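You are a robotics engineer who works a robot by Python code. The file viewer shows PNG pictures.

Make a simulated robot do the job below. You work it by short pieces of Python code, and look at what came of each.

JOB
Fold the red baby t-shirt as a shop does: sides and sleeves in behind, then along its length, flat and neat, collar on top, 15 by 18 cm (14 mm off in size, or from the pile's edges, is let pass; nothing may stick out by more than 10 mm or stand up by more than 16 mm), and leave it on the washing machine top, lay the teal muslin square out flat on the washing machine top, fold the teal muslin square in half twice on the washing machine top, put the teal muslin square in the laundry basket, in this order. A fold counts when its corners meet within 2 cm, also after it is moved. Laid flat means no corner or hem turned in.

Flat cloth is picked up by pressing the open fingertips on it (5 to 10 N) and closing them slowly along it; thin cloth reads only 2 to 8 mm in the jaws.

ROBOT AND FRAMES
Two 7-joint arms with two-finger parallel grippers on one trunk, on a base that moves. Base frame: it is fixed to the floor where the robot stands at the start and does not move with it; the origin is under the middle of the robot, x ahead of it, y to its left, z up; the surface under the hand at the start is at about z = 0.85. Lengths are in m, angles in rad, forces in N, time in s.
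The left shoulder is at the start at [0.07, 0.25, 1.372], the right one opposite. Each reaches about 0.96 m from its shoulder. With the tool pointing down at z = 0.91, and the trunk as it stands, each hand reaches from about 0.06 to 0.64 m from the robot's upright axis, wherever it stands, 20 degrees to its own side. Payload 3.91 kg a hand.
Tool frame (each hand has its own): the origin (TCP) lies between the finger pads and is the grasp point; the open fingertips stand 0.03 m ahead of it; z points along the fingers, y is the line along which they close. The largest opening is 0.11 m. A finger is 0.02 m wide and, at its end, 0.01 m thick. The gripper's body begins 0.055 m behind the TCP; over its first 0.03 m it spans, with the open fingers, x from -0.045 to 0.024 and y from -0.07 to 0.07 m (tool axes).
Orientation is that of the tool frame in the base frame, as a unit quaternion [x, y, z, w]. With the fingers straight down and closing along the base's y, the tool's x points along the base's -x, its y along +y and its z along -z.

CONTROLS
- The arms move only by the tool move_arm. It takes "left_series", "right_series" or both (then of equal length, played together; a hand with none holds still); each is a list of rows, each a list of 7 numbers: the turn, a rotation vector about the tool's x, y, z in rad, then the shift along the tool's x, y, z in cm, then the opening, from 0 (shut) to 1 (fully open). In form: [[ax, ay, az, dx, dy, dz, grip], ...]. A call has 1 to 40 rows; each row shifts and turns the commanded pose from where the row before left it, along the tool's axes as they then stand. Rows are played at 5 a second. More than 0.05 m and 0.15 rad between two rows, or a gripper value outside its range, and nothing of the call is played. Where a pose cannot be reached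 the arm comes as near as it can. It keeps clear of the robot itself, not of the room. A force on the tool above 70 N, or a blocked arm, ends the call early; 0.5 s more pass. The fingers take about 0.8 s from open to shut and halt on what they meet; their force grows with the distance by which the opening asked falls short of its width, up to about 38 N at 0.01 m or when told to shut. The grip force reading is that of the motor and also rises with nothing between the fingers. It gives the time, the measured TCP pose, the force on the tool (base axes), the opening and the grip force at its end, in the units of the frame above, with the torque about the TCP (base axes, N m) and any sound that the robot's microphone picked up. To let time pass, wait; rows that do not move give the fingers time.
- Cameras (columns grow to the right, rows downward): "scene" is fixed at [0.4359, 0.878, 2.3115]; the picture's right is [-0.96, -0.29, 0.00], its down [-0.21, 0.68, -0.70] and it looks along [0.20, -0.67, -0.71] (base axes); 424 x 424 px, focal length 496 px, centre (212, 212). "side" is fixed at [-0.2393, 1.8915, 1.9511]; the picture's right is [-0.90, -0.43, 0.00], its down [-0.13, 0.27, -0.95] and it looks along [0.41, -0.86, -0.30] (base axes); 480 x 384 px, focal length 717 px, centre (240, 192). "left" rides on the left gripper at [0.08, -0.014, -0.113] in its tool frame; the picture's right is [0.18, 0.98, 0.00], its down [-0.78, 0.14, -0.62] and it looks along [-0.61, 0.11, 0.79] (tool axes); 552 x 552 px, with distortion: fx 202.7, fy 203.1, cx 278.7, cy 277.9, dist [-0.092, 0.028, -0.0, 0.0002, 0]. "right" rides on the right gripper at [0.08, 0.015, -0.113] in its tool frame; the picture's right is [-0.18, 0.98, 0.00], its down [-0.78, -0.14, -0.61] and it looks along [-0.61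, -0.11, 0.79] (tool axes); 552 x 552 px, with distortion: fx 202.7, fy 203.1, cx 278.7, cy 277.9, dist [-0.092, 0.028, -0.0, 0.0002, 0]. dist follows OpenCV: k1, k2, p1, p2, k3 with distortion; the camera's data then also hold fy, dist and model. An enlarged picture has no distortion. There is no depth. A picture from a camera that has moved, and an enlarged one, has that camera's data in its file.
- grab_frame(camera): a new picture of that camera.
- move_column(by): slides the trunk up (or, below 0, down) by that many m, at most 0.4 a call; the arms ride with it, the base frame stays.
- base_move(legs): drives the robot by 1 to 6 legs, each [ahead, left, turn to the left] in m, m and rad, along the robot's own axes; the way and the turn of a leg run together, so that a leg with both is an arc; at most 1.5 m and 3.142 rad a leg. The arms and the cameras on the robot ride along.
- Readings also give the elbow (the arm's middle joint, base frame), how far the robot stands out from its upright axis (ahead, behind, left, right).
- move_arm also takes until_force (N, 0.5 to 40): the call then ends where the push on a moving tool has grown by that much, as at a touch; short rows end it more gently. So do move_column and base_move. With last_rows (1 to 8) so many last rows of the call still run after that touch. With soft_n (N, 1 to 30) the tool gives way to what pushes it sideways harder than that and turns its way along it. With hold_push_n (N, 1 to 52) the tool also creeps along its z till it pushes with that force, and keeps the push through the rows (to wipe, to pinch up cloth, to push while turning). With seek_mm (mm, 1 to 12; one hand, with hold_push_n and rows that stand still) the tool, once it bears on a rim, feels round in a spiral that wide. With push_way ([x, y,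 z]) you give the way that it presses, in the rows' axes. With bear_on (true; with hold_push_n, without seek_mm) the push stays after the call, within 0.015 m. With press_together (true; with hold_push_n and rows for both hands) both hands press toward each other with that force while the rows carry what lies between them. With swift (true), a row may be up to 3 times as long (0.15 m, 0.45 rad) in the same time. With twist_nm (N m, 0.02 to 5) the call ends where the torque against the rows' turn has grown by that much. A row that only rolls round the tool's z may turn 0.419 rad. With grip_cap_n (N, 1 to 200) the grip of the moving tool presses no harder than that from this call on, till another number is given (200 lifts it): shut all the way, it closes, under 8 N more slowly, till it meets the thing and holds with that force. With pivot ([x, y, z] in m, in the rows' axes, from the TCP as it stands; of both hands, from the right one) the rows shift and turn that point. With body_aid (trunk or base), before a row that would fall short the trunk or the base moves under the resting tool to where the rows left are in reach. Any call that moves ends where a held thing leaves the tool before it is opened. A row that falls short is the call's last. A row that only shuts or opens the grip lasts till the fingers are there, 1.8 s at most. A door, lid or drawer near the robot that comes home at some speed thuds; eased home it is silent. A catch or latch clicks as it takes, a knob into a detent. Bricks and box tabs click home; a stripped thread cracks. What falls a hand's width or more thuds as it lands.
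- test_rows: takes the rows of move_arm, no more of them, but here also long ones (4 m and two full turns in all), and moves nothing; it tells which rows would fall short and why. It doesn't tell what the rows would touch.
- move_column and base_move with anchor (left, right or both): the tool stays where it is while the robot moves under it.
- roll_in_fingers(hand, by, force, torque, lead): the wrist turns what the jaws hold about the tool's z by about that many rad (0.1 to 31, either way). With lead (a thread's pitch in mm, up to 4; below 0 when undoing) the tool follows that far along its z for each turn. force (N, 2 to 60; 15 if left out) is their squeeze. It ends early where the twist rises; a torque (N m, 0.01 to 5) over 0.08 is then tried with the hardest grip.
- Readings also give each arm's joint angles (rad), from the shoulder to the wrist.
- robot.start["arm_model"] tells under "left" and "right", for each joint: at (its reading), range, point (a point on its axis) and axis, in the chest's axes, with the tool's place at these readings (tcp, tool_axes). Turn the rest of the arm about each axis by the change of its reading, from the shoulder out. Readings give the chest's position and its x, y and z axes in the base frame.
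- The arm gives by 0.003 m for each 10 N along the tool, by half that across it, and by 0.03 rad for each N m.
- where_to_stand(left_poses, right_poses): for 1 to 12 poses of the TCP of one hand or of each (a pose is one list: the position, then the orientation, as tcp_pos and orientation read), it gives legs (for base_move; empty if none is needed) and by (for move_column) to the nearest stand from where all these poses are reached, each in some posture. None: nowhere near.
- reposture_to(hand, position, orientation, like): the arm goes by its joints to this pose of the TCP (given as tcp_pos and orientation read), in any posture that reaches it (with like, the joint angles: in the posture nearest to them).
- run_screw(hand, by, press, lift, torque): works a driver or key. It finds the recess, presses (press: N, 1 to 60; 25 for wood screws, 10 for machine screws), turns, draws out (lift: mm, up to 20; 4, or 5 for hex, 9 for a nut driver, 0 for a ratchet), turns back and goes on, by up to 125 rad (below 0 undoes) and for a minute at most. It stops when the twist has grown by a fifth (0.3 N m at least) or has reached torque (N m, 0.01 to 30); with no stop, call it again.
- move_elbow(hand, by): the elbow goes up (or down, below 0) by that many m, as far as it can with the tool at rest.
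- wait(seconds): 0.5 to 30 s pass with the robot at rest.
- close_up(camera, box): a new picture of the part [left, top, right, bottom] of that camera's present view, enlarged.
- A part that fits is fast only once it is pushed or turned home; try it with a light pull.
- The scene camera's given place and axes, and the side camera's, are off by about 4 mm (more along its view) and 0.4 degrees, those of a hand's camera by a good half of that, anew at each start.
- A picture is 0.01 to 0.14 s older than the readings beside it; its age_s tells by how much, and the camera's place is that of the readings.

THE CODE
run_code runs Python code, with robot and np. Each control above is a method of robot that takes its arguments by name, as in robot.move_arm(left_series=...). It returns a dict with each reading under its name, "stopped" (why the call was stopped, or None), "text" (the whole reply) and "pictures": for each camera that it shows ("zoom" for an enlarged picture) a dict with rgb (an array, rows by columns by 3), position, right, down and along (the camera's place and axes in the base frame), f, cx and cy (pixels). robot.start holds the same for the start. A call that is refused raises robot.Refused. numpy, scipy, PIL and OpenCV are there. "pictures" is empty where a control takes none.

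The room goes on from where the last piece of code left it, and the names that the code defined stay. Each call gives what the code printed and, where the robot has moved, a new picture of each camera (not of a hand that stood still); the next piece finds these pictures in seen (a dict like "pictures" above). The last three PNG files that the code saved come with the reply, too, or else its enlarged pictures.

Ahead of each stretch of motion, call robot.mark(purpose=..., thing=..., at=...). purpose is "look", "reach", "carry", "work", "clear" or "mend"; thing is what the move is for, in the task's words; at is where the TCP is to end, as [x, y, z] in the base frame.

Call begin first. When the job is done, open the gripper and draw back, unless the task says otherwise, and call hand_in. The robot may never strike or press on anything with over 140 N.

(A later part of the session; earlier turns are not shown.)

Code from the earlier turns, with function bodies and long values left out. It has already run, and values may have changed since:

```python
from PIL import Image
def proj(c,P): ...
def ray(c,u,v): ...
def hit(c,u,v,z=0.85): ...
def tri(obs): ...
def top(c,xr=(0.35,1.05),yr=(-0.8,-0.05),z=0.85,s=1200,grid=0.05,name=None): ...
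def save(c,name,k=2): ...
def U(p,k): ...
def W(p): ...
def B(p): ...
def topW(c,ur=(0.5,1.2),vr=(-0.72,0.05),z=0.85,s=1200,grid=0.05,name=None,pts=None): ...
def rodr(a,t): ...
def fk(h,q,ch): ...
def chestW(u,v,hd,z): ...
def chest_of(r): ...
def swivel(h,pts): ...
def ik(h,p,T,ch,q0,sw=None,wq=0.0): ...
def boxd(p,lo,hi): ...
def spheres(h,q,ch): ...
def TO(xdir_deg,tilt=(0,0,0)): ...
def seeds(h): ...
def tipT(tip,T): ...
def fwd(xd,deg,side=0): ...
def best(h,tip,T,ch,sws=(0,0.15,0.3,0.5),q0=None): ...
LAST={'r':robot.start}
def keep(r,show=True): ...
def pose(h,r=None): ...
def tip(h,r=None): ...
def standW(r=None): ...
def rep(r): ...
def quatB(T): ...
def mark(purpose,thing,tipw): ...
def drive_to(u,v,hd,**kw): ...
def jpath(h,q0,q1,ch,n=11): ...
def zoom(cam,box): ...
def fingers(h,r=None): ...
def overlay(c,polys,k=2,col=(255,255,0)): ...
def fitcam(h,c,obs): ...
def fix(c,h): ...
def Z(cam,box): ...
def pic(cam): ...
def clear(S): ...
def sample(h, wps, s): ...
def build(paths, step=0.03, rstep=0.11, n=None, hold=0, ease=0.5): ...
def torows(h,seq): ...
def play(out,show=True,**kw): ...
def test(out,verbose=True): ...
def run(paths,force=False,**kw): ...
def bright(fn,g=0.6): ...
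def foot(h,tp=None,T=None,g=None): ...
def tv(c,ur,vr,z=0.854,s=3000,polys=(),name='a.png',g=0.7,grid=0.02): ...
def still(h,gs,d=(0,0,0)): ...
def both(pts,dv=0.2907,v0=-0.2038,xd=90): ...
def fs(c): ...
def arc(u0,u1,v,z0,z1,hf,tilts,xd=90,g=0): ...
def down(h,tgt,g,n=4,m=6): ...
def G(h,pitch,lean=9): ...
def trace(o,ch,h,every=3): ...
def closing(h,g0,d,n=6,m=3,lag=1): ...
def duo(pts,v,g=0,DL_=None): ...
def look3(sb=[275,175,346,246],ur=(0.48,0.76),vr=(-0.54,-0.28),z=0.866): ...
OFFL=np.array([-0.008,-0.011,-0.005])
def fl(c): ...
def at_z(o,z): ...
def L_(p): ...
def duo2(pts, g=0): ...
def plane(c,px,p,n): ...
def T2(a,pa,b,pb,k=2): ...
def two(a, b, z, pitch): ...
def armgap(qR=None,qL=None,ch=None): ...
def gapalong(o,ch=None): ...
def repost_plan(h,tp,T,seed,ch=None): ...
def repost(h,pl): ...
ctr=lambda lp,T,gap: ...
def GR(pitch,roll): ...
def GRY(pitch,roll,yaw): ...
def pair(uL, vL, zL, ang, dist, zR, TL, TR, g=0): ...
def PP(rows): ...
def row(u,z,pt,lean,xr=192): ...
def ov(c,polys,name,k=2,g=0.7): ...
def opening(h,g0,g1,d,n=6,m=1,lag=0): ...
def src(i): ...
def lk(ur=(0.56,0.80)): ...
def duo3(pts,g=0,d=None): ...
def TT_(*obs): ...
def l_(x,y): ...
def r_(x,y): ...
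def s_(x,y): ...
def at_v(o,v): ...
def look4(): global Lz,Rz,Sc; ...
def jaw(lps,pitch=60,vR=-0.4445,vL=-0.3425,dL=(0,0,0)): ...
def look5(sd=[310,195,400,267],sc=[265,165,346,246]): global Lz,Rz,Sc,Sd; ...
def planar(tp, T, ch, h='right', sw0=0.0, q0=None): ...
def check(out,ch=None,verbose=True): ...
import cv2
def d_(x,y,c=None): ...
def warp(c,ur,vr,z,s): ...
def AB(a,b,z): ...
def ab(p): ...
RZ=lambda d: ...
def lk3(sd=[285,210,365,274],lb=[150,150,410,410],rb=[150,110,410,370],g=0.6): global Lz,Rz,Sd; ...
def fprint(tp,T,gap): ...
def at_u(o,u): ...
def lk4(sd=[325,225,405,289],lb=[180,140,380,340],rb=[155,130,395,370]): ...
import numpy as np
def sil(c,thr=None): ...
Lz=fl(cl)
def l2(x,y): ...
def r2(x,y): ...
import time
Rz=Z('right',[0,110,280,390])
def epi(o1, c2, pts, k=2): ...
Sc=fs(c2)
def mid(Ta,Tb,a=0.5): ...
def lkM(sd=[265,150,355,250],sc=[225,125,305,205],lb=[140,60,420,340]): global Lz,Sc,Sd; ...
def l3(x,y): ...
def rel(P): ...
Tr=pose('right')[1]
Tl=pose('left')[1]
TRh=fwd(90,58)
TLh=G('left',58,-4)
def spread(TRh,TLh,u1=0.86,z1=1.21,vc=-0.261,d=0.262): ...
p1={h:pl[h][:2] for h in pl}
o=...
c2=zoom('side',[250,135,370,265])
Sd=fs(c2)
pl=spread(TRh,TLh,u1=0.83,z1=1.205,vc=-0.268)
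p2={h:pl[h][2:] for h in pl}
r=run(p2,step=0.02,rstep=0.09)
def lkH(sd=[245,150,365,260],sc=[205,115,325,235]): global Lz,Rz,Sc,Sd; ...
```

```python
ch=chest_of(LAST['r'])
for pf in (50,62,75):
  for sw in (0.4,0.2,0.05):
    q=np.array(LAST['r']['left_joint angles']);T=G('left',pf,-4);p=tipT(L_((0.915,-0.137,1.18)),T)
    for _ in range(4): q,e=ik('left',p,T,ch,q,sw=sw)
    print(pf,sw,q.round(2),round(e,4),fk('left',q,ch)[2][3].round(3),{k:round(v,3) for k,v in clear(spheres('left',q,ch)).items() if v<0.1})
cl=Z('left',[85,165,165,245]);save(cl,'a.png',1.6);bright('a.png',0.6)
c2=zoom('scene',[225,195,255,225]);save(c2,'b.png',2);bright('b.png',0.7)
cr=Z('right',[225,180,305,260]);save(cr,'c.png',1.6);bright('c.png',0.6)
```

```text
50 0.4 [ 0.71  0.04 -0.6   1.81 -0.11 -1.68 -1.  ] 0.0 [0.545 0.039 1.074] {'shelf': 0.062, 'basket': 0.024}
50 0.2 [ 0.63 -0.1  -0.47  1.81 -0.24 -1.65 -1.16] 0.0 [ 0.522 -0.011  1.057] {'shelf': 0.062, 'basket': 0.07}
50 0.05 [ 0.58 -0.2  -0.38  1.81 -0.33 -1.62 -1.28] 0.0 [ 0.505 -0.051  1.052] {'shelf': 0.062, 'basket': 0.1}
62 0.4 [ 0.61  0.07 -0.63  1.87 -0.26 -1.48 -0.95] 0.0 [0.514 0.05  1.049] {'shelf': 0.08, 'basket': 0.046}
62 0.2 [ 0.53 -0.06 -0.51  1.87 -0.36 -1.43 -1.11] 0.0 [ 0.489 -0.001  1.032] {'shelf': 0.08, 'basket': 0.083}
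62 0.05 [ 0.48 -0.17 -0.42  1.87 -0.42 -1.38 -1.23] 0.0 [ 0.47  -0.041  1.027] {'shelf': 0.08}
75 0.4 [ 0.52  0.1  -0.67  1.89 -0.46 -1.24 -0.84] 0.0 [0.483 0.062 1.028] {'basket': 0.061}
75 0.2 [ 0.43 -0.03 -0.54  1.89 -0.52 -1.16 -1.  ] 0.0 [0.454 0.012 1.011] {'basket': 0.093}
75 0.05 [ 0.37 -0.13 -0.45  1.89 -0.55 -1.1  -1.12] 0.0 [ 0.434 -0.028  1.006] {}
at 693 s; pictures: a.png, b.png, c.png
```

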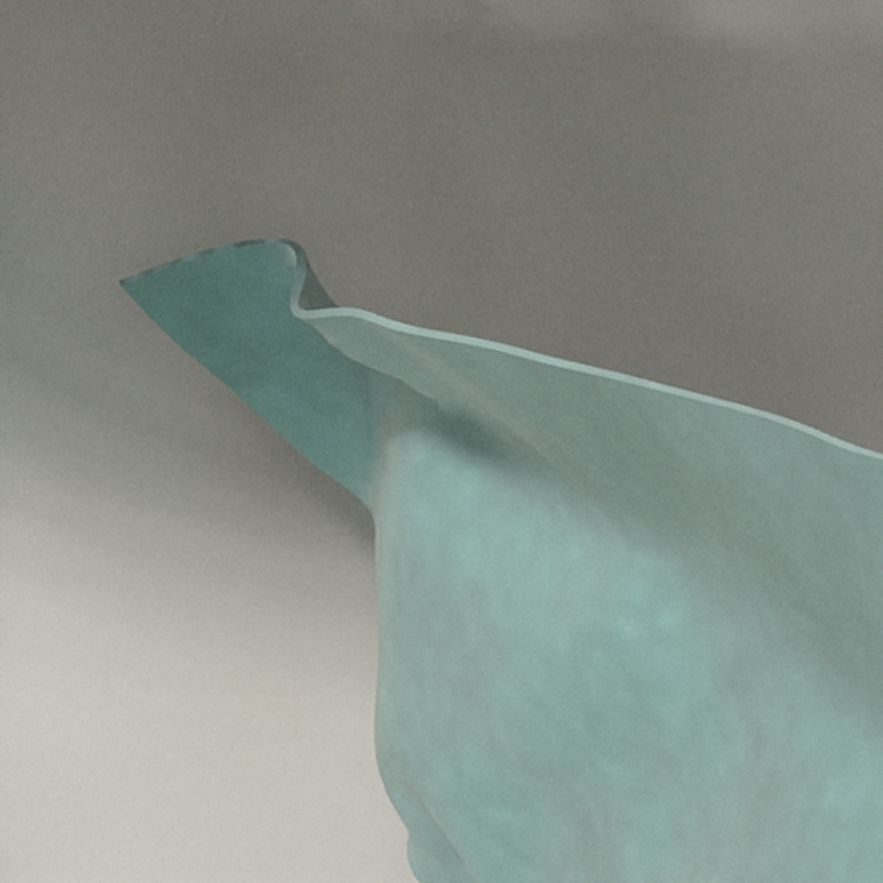

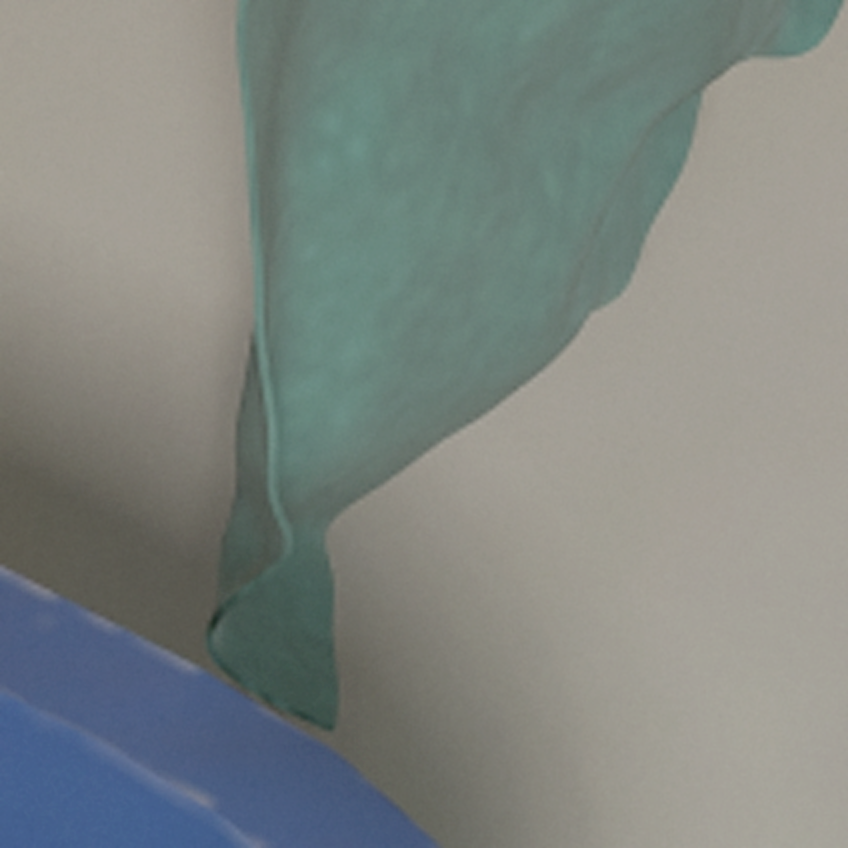

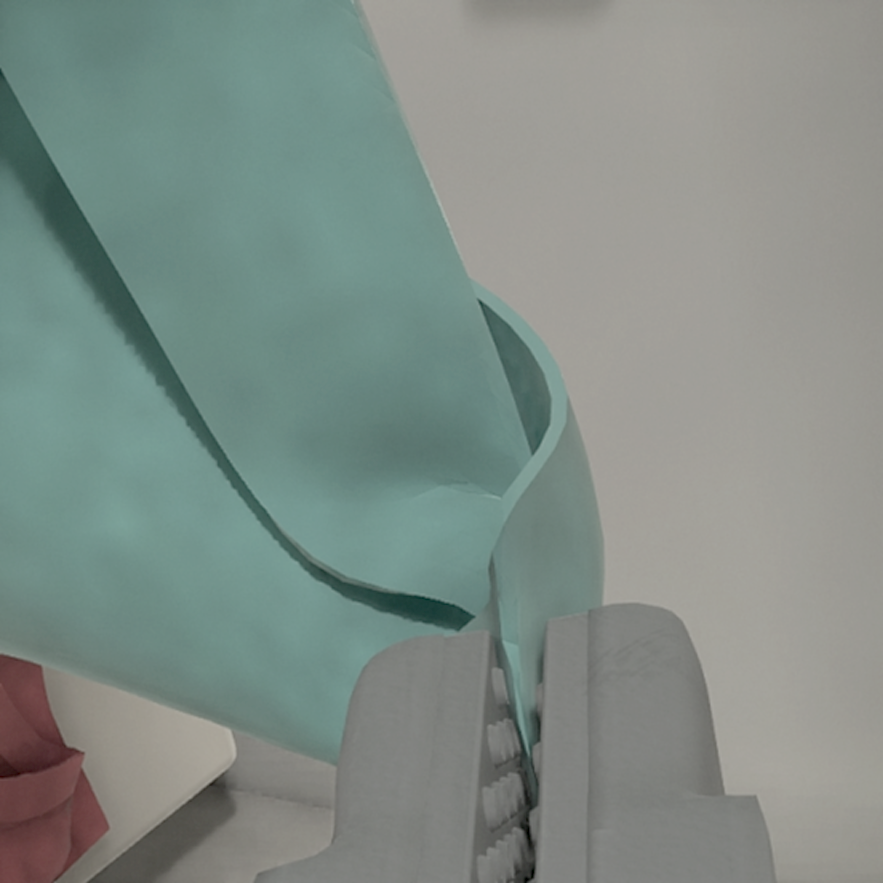

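```python
print('C',TT_((fl(cl),*U((120,283),1.6)),(fs(c2),*U((333,730),2))))
r=keep(robot.move_elbow(hand='left',by=-0.045))
def lay(pts,vL=-0.133,vR=-0.396,dzR=0):
    return {'left':[(L_((u,vL,z)),G('left',pf,-3),0) for u,z,pf in pts],'right':[((u,vR,z+dzR),fwd(90,pf),0) for u,z,pf in pts]}
pA=lay([(0.88,1.205,60),(0.915,1.20,62)])
pB=lay([(0.915,1.20,62),(0.895,1.16,60),(0.80,1.065,55),(0.70,0.965,50),(0.635,0.90,47),(0.605,0.87,45)])
pl={h:pA[h]+pB[h][1:] for h in pA}
o=build(pl,step=0.02);print(check(o),test(o));trace(o,chest_of(LAST['r']),'left',4);trace(o,chest_of(LAST['r']),'right',4)
```

```text
C (array([ 0.8226, -0.1621,  0.8815]), array([2.2, 2.2]))
t 693.9 stopped None stand [ 0.2101 -0.2248  0.0236  1.3675]
  left tip [ 0.8215 -0.1484  1.2002] z [ 0.85  0.07 -0.53] x [-0.06  1.    0.04] F [ 0.1 -0.3  0. ] gap 0.0017 gf 38.4
     q [ 0.47 -0.09 -0.56  2.12 -0.39 -1.7  -1.18] elb [ 0.468 -0.014  1.021] sw 0.17 {}
  right tip [ 0.8293 -0.3989  1.2046] z [ 0.85  0.   -0.53] x [-0.  1. -0.] F [-0.  -1.7 -1. ] gap 0.0026 gf 38.0
     q [ 0.37 -0.16 -0.11  2.26 -0.21 -1.63  1.57] elb [ 0.444 -0.402  1.007] sw -0.11 {'wall': 0.08}
 chk left 33 err 0.0000 marg [0.84 0.31 1.83 0.39 2.21 0.34 1.83] end sw -0.13 {'shelf': 0.059, 'top': 0.058}
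 chk right 33 err 0.0000 marg [0.57 0.25 2.4  0.26 2.6  0.41 1.28] end sw -0.34 {'shelf': 0.052, 'top': 0.057}
  test: every row is in reach
True True
left [ 0.83  -0.147  1.2  ] [ 0.48 -0.09 -0.54  2.09 -0.38 -1.67 -1.17] e0.000 elb [ 0.47 -0.01  1.02]
left [ 0.88  -0.144  1.2  ] [ 0.53 -0.08 -0.49  1.97 -0.33 -1.54 -1.16] e0.000 elb [ 0.49 -0.01  1.03]
left [ 0.891 -0.144  1.162] [ 0.49 -0.05 -0.5   1.91 -0.33 -1.44 -1.13] e0.000 elb [0.47 0.   1.02]
left [ 0.841 -0.144  1.105] [ 0.33 -0.02 -0.55  2.   -0.38 -1.44 -1.09] e0.000 elb [0.42 0.02 1.  ]
left [ 0.781 -0.144  1.049] [ 0.16  0.03 -0.6   2.08 -0.43 -1.41 -1.04] e0.000 elb [0.35 0.03 0.98]
left [ 0.724 -0.144  0.992] [ 0.    0.08 -0.65  2.12 -0.49 -1.36 -0.97] e0.000 elb [0.29 0.05 0.97]
left [ 0.672 -0.144  0.94 ] [-0.14  0.13 -0.69  2.12 -0.56 -1.28 -0.89] e0.000 elb [0.23 0.07 0.97]
left [ 0.628 -0.144  0.896] [-0.24  0.17 -0.72  2.1  -0.62 -1.21 -0.81] e0.000 elb [0.19 0.08 0.98]
left [ 0.597 -0.144  0.865] [-0.31  0.19 -0.74  2.07 -0.65 -1.17 -0.75] e0.000 elb [0.16 0.09 0.99]
right [ 0.838 -0.398  1.205] [ 0.39 -0.16 -0.1   2.23 -0.2  -1.6   1.57] e0.000 elb [ 0.45 -0.4   1.01]
right [ 0.888 -0.396  1.205] [ 0.45 -0.15 -0.08  2.09 -0.19 -1.49  1.58] e0.000 elb [ 0.47 -0.41  1.02]
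right [ 0.899 -0.396  1.167] [ 0.39 -0.14 -0.08  2.03 -0.18 -1.38  1.6 ] e0.000 elb [ 0.45 -0.41  1.01]
right [ 0.849 -0.396  1.11 ] [ 0.21 -0.13 -0.1   2.12 -0.19 -1.34  1.61] e0.000 elb [ 0.39 -0.41  0.98]
right [ 0.789 -0.396  1.054] [ 0.01 -0.12 -0.13  2.21 -0.21 -1.28  1.62] e0.000 elb [ 0.31 -0.42  0.97]
right [ 0.732 -0.396  0.997] [-0.19 -0.11 -0.15  2.25 -0.22 -1.17  1.64] e0.000 elb [ 0.23 -0.43  0.97]
right [ 0.68  -0.396  0.945] [-0.37 -0.09 -0.16  2.25 -0.24 -1.04  1.67] e0.000 elb [ 0.16 -0.43  0.99]
right [ 0.636 -0.396  0.901] [-0.5  -0.08 -0.17  2.23 -0.25 -0.92  1.7 ] e0.000 elb [ 0.11 -0.44  1.01]
right [ 0.605 -0.396  0.87 ] [-0.58 -0.08 -0.17  2.2  -0.26 -0.85  1.72] e0.000 elb [ 0.08 -0.44  1.02]
at 695 s; pictures: scene, side
```

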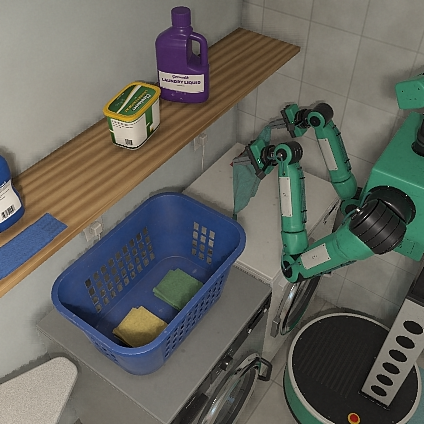

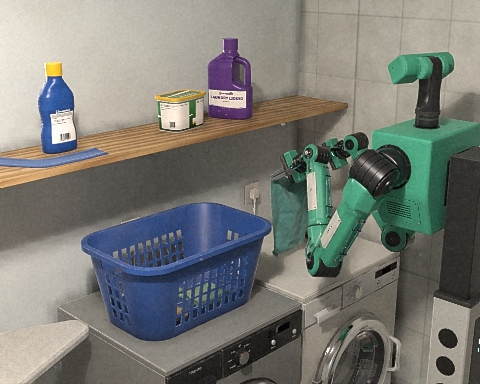

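```python
mark('work','teal muslin square',(0.60,-0.396,0.871))
pl=lay([(0.895,1.205,61),(0.945,1.197,63),(0.915,1.165,61),(0.805,1.068,55),(0.70,0.968,50),(0.635,0.903,47),(0.599,0.871,45)])
r=run(pl,step=0.022,hold=2)
def lkF(sc=[205,150,335,280],sd=[250,215,380,300]):
    global Sd,Sc
    c2=zoom('side',sd);save(c2,'a.png',2);bright('a.png',0.7);Sd=fs(c2)
    c2=zoom('scene',sc);save(c2,'b.png',2);bright('b.png',0.7);Sc=fs(c2)
    tv(Sc,(0.55,1.0),(-0.52,-0.04),z=0.857,s=2000,name='c.png')
lkF()
```

```text
chk left 35 err 0.0000 marg [0.83 0.31 1.83 0.38 2.2  0.34 1.83] end sw -0.14 {'shelf': 0.056, 'basket': 0.068, 'top': 0.061}
 chk right 35 err 0.0000 marg [0.55 0.25 2.4  0.25 2.6  0.41 1.28] end sw -0.35 {'shelf': 0.05, 'top': 0.061}
t 702.4 stopped None stand [ 0.2101 -0.2248  0.0236  1.3681]
  left tip [ 0.5902 -0.1438  0.866 ] z [ 0.71  0.06 -0.71] x [-0.04  1.    0.04] F [-0.1  0.1  0. ] gap 0.0017 gf 38.5
     q [-0.33  0.19 -0.74  2.08 -0.67 -1.17 -0.76] elb [0.157 0.087 0.989] sw -0.15 {'top': 0.067}
  right tip [ 0.5994 -0.3941  0.8716] z [ 0.71 -0.   -0.71] x [0.01 1.   0.  ] F [ 0.2 -1.2 -0.7] gap 0.0026 gf 37.7
     q [-0.6  -0.08 -0.18  2.21 -0.28 -0.84  1.74] elb [ 0.076 -0.441  1.028] sw -0.36 {'top': 0.065}
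at 702 s; pictures: scene, right, left, side, a.png, b.png, c.png
```

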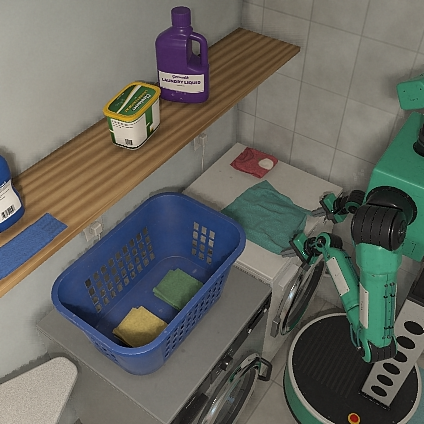

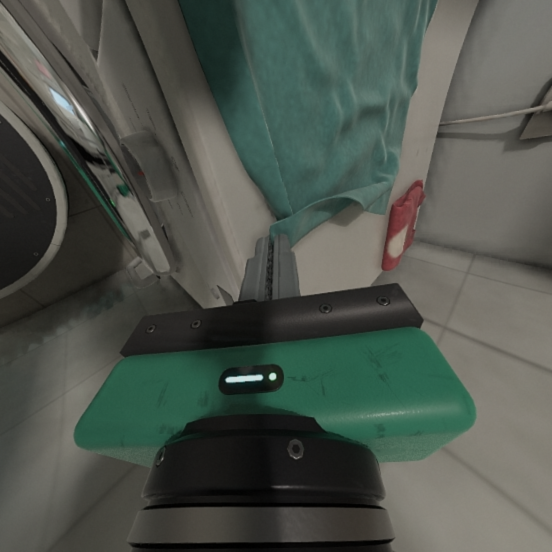

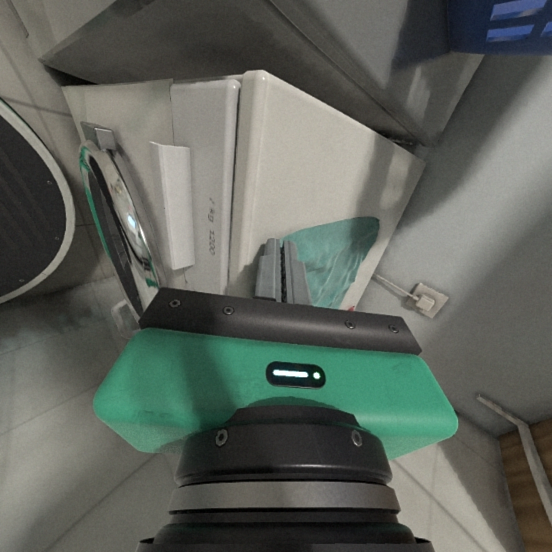

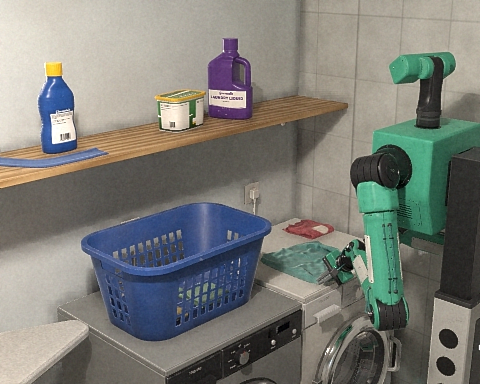

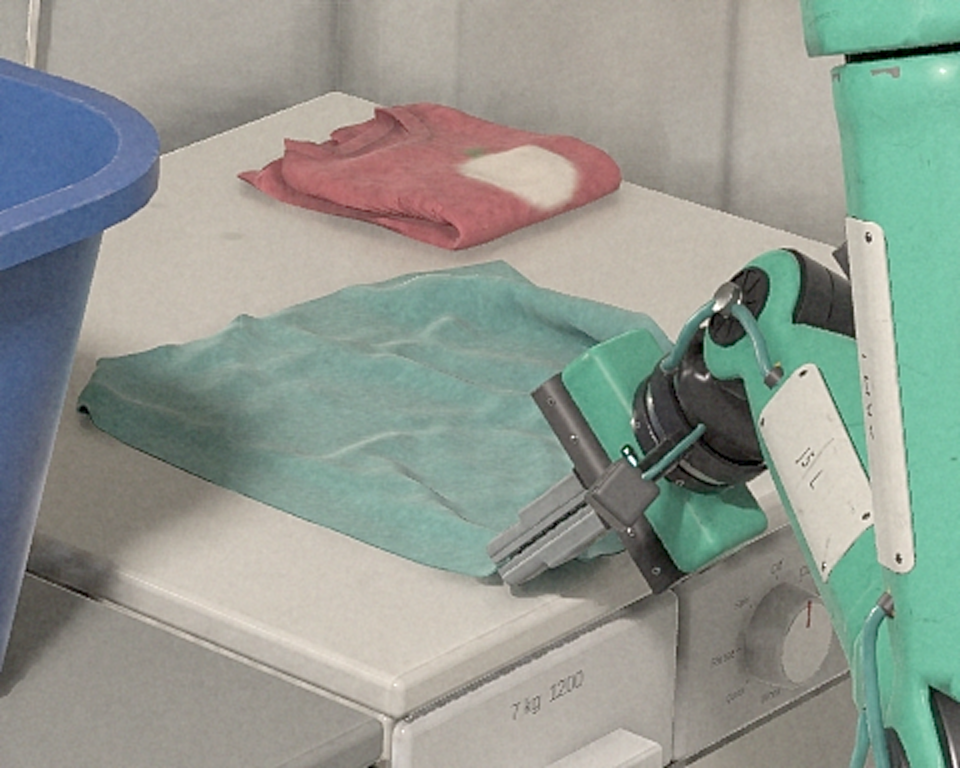

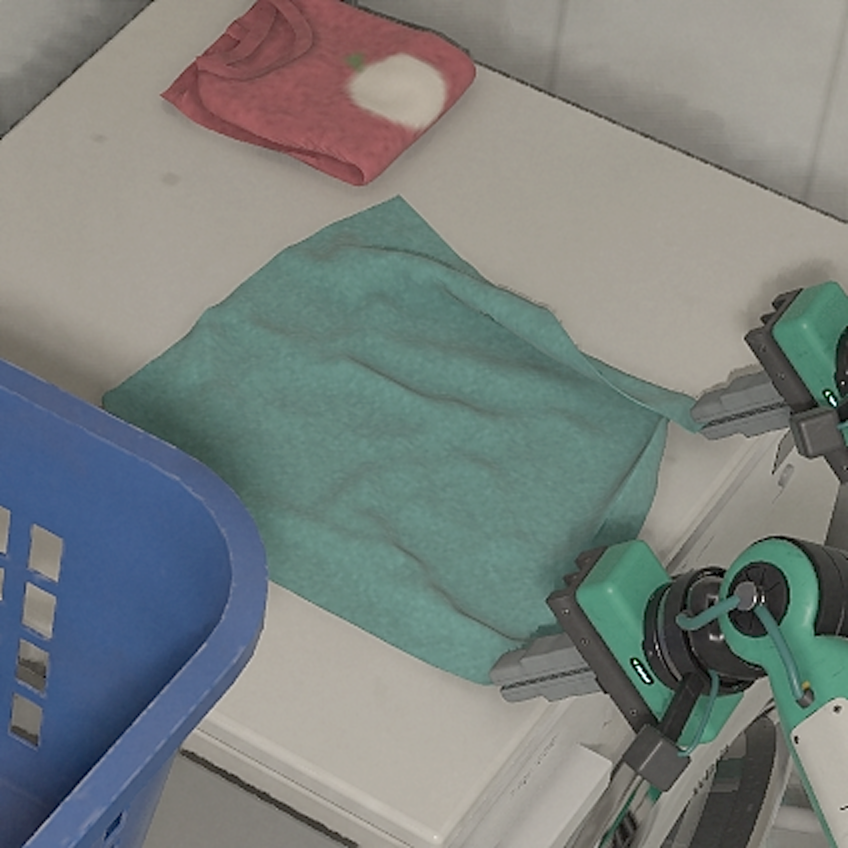

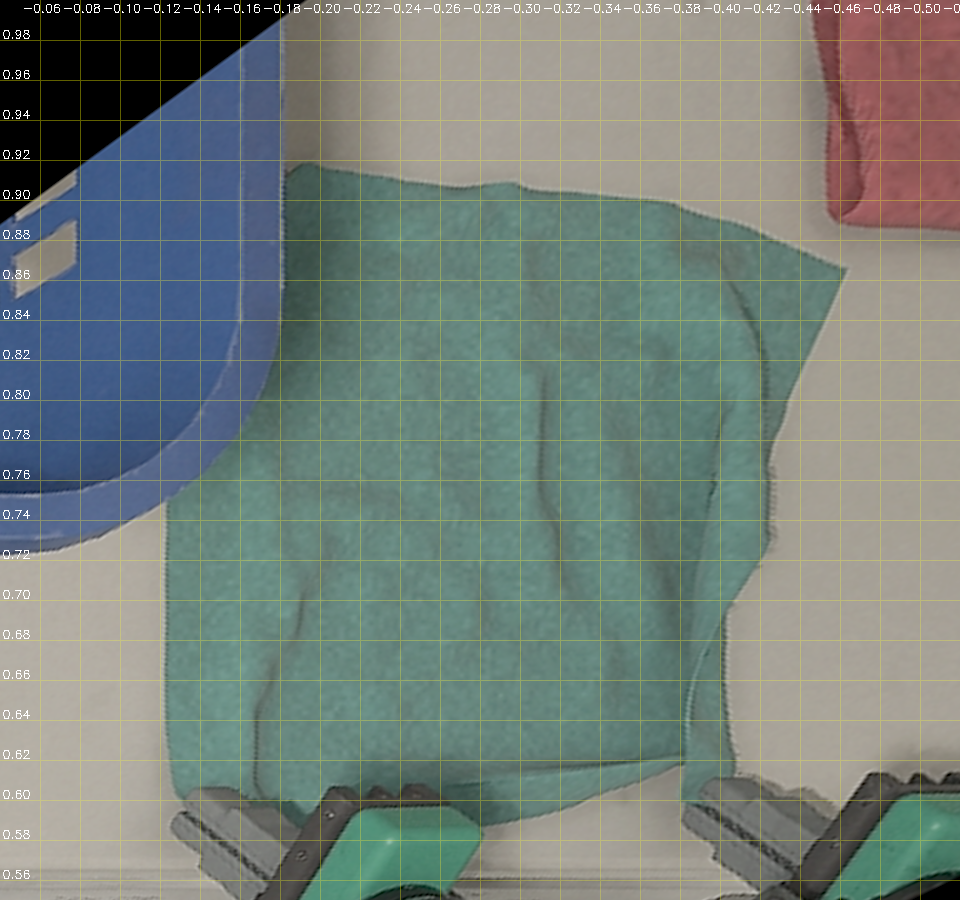

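```python
c2=zoom('side',[255,245,290,275]);save(c2,'a.png',2);bright('a.png',0.6)
cl=Z('left',[285,195,405,315]);Lz=fl(cl);save(cl,'b.png',2);bright('b.png',0.55)
cr=Z('right',[220,120,420,320]);Rz=cr;save(cr,'c.png',2);bright('c.png',0.55)
```

```text
at 702 s; pictures: a.png, b.png, c.png
```

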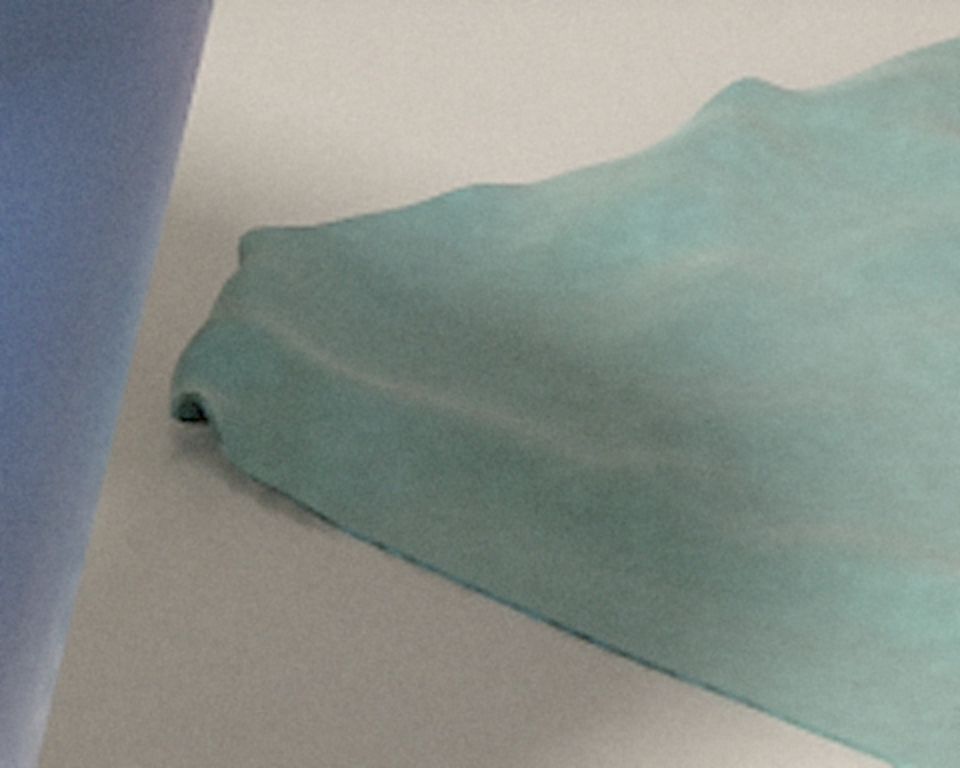

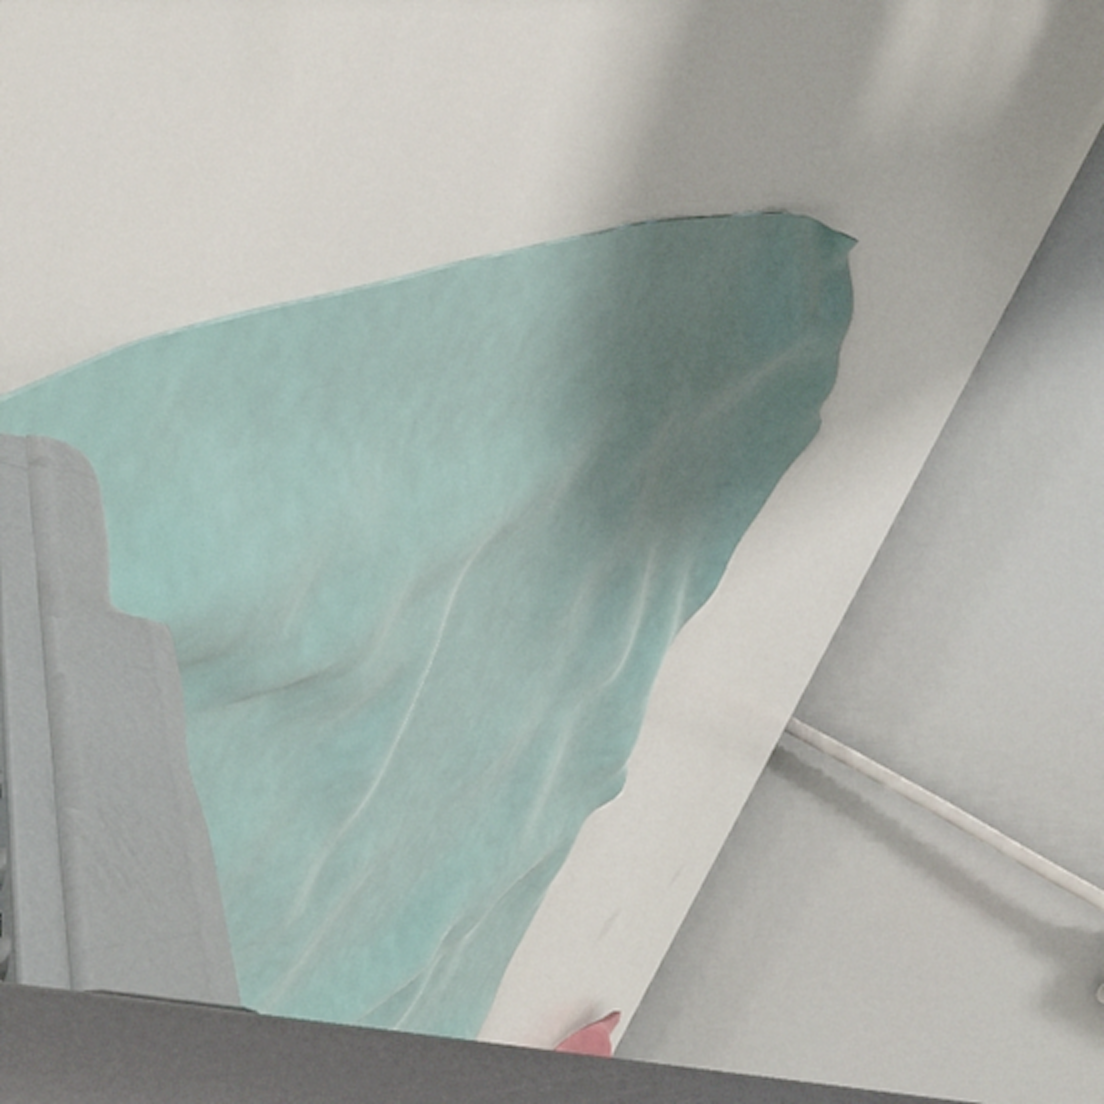

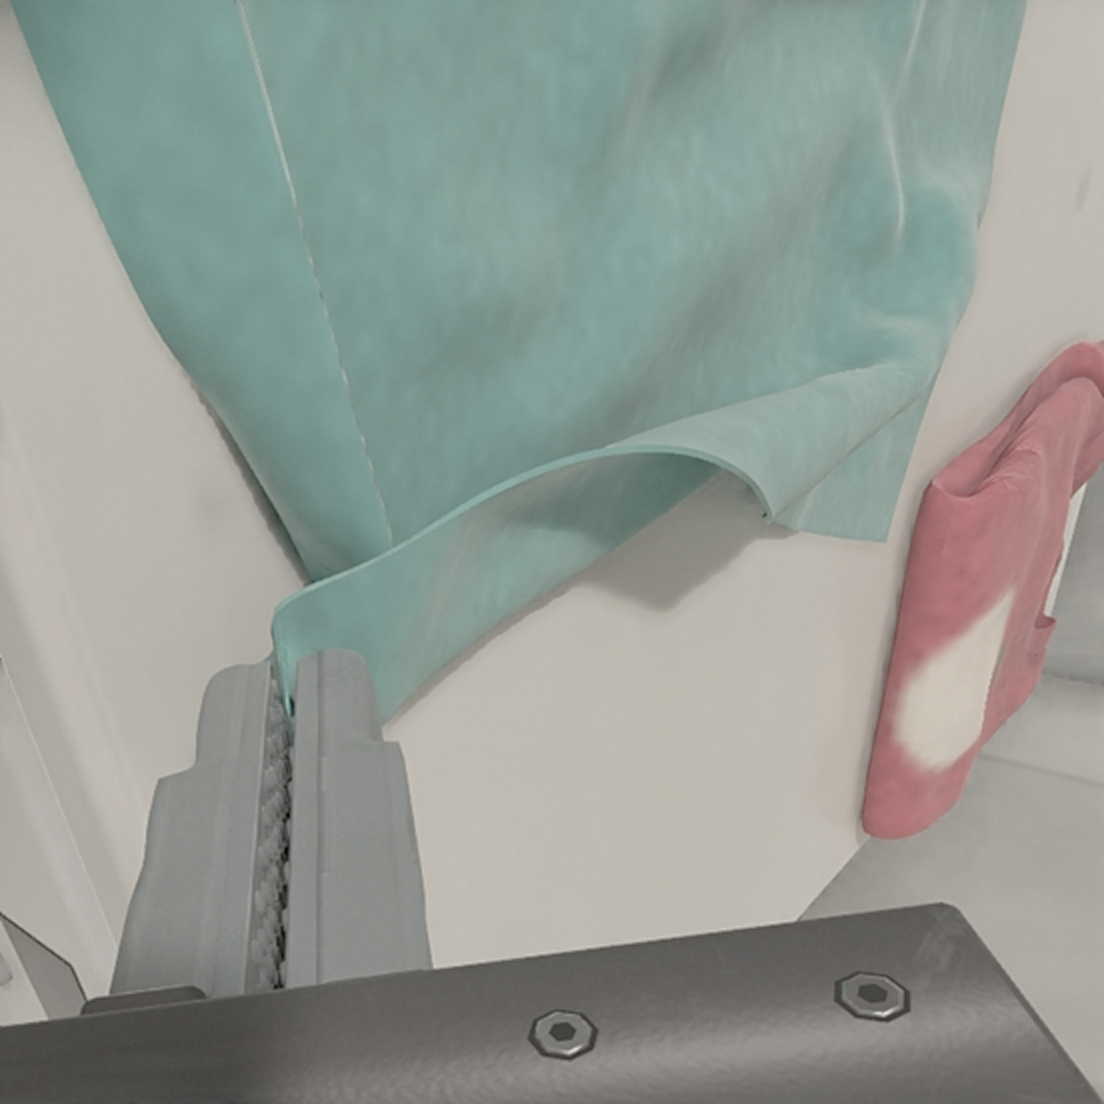

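```python
def release(h,g=0.018,back=0.035,up=0.0,dv=0.0):
    # open with the lower finger still, then slide back along the fingers
    p,T=pose(h);t=tip(h);upv=T[:,1]*np.sign(T[2,1]+1e-9)
    a=t+upv*g/2;b=a-T[:,2]*back+[0,dv,up]
    return [(a,T,g),(b,T,g)]
mark('clear','teal muslin square',(0.575,-0.41,0.93))
w=release('right');w.append(((0.575,-0.42,0.95),fwd(90,35),0.03))
r=run({'right':w},step=0.012,hold=1)
lkF()
```

```text
chk right 11 err 0.0000 marg [0.52 0.32 2.37 0.05 2.58 0.67 1.27] end sw -0.21 {'top': 0.061}
NOT PLAYED
at 702 s; pictures: scene, side, a.png, b.png, c.png
```

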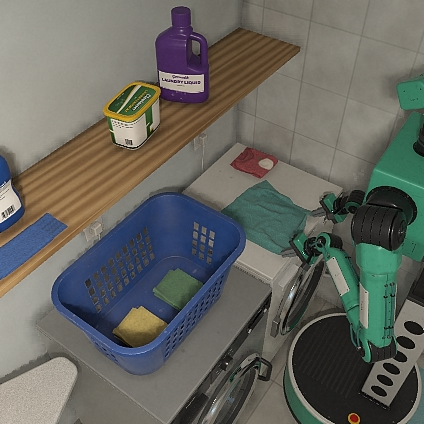

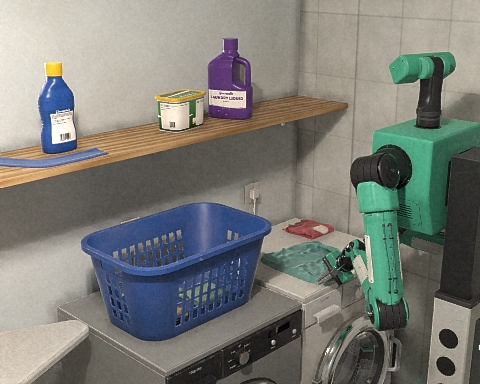

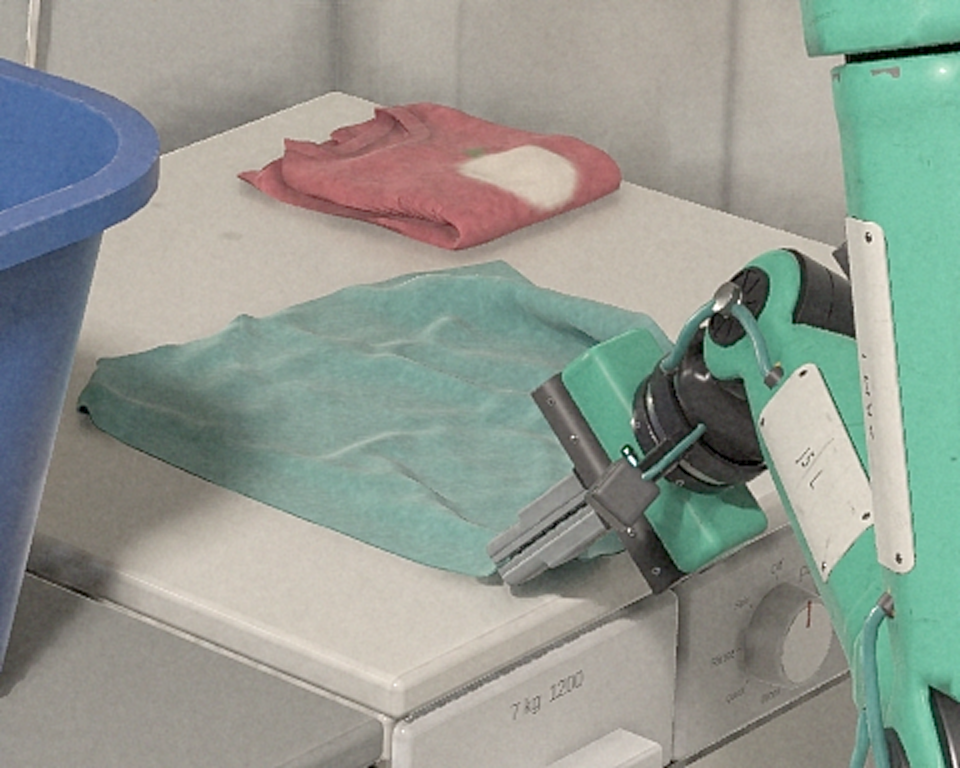

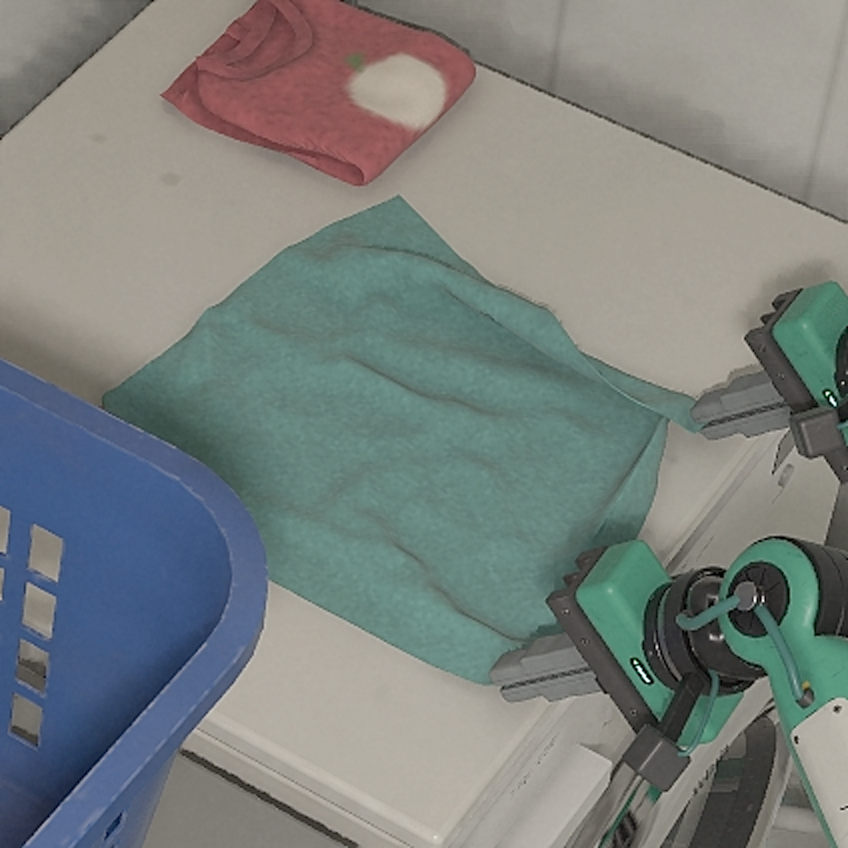

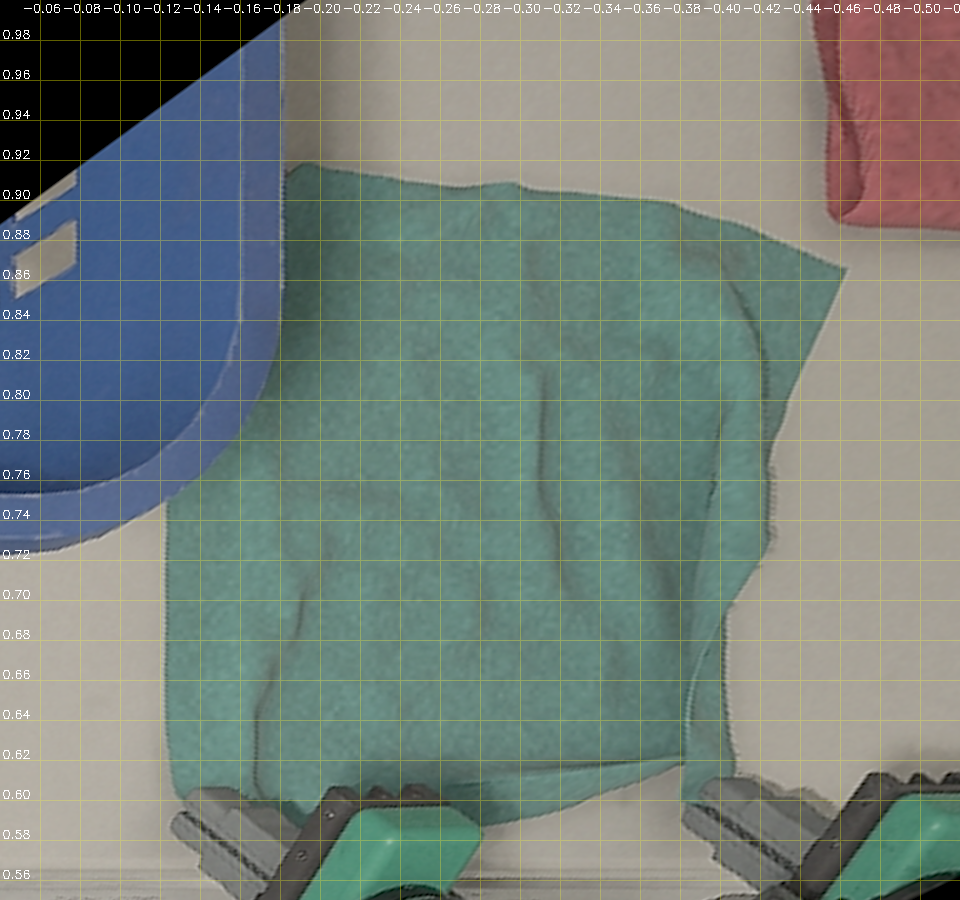

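```python
w=release('right',back=0.03);w.append(((0.59,-0.425,0.93),fwd(90,30),0.03))
r=run({'right':w},step=0.012,hold=1)
lkF()
```

```text
chk right 10 err 0.0000 marg [0.52 0.32 2.38 0.12 2.58 0.57 1.27] end sw -0.16 {'top': 0.061}
t 704.7 stopped None stand [ 0.2101 -0.2248  0.0236  1.3676]
  left tip [ 0.5905 -0.1438  0.8661] z [ 0.71  0.06 -0.71] x [-0.04  1.    0.04] F [-0.3  0.2  0.1] gap 0.0017 gf 38.4
     q [-0.33  0.19 -0.74  2.08 -0.67 -1.17 -0.76] elb [0.157 0.087 0.989] sw -0.15 {'top': 0.067}
  right tip [ 0.5904 -0.4252  0.9298] z [ 0.5   0.01 -0.87] x [-0.01  1.    0.  ] F [-0.  -0.2 -0.5] gap 0.0287 gf 0.0
     q [-0.44 -0.06 -0.11  2.4  -0.13 -1.44  1.61] elb [ 0.131 -0.447  0.999] sw -0.16 {}
at 705 s; pictures: scene, right, side, a.png, b.png, c.png
```

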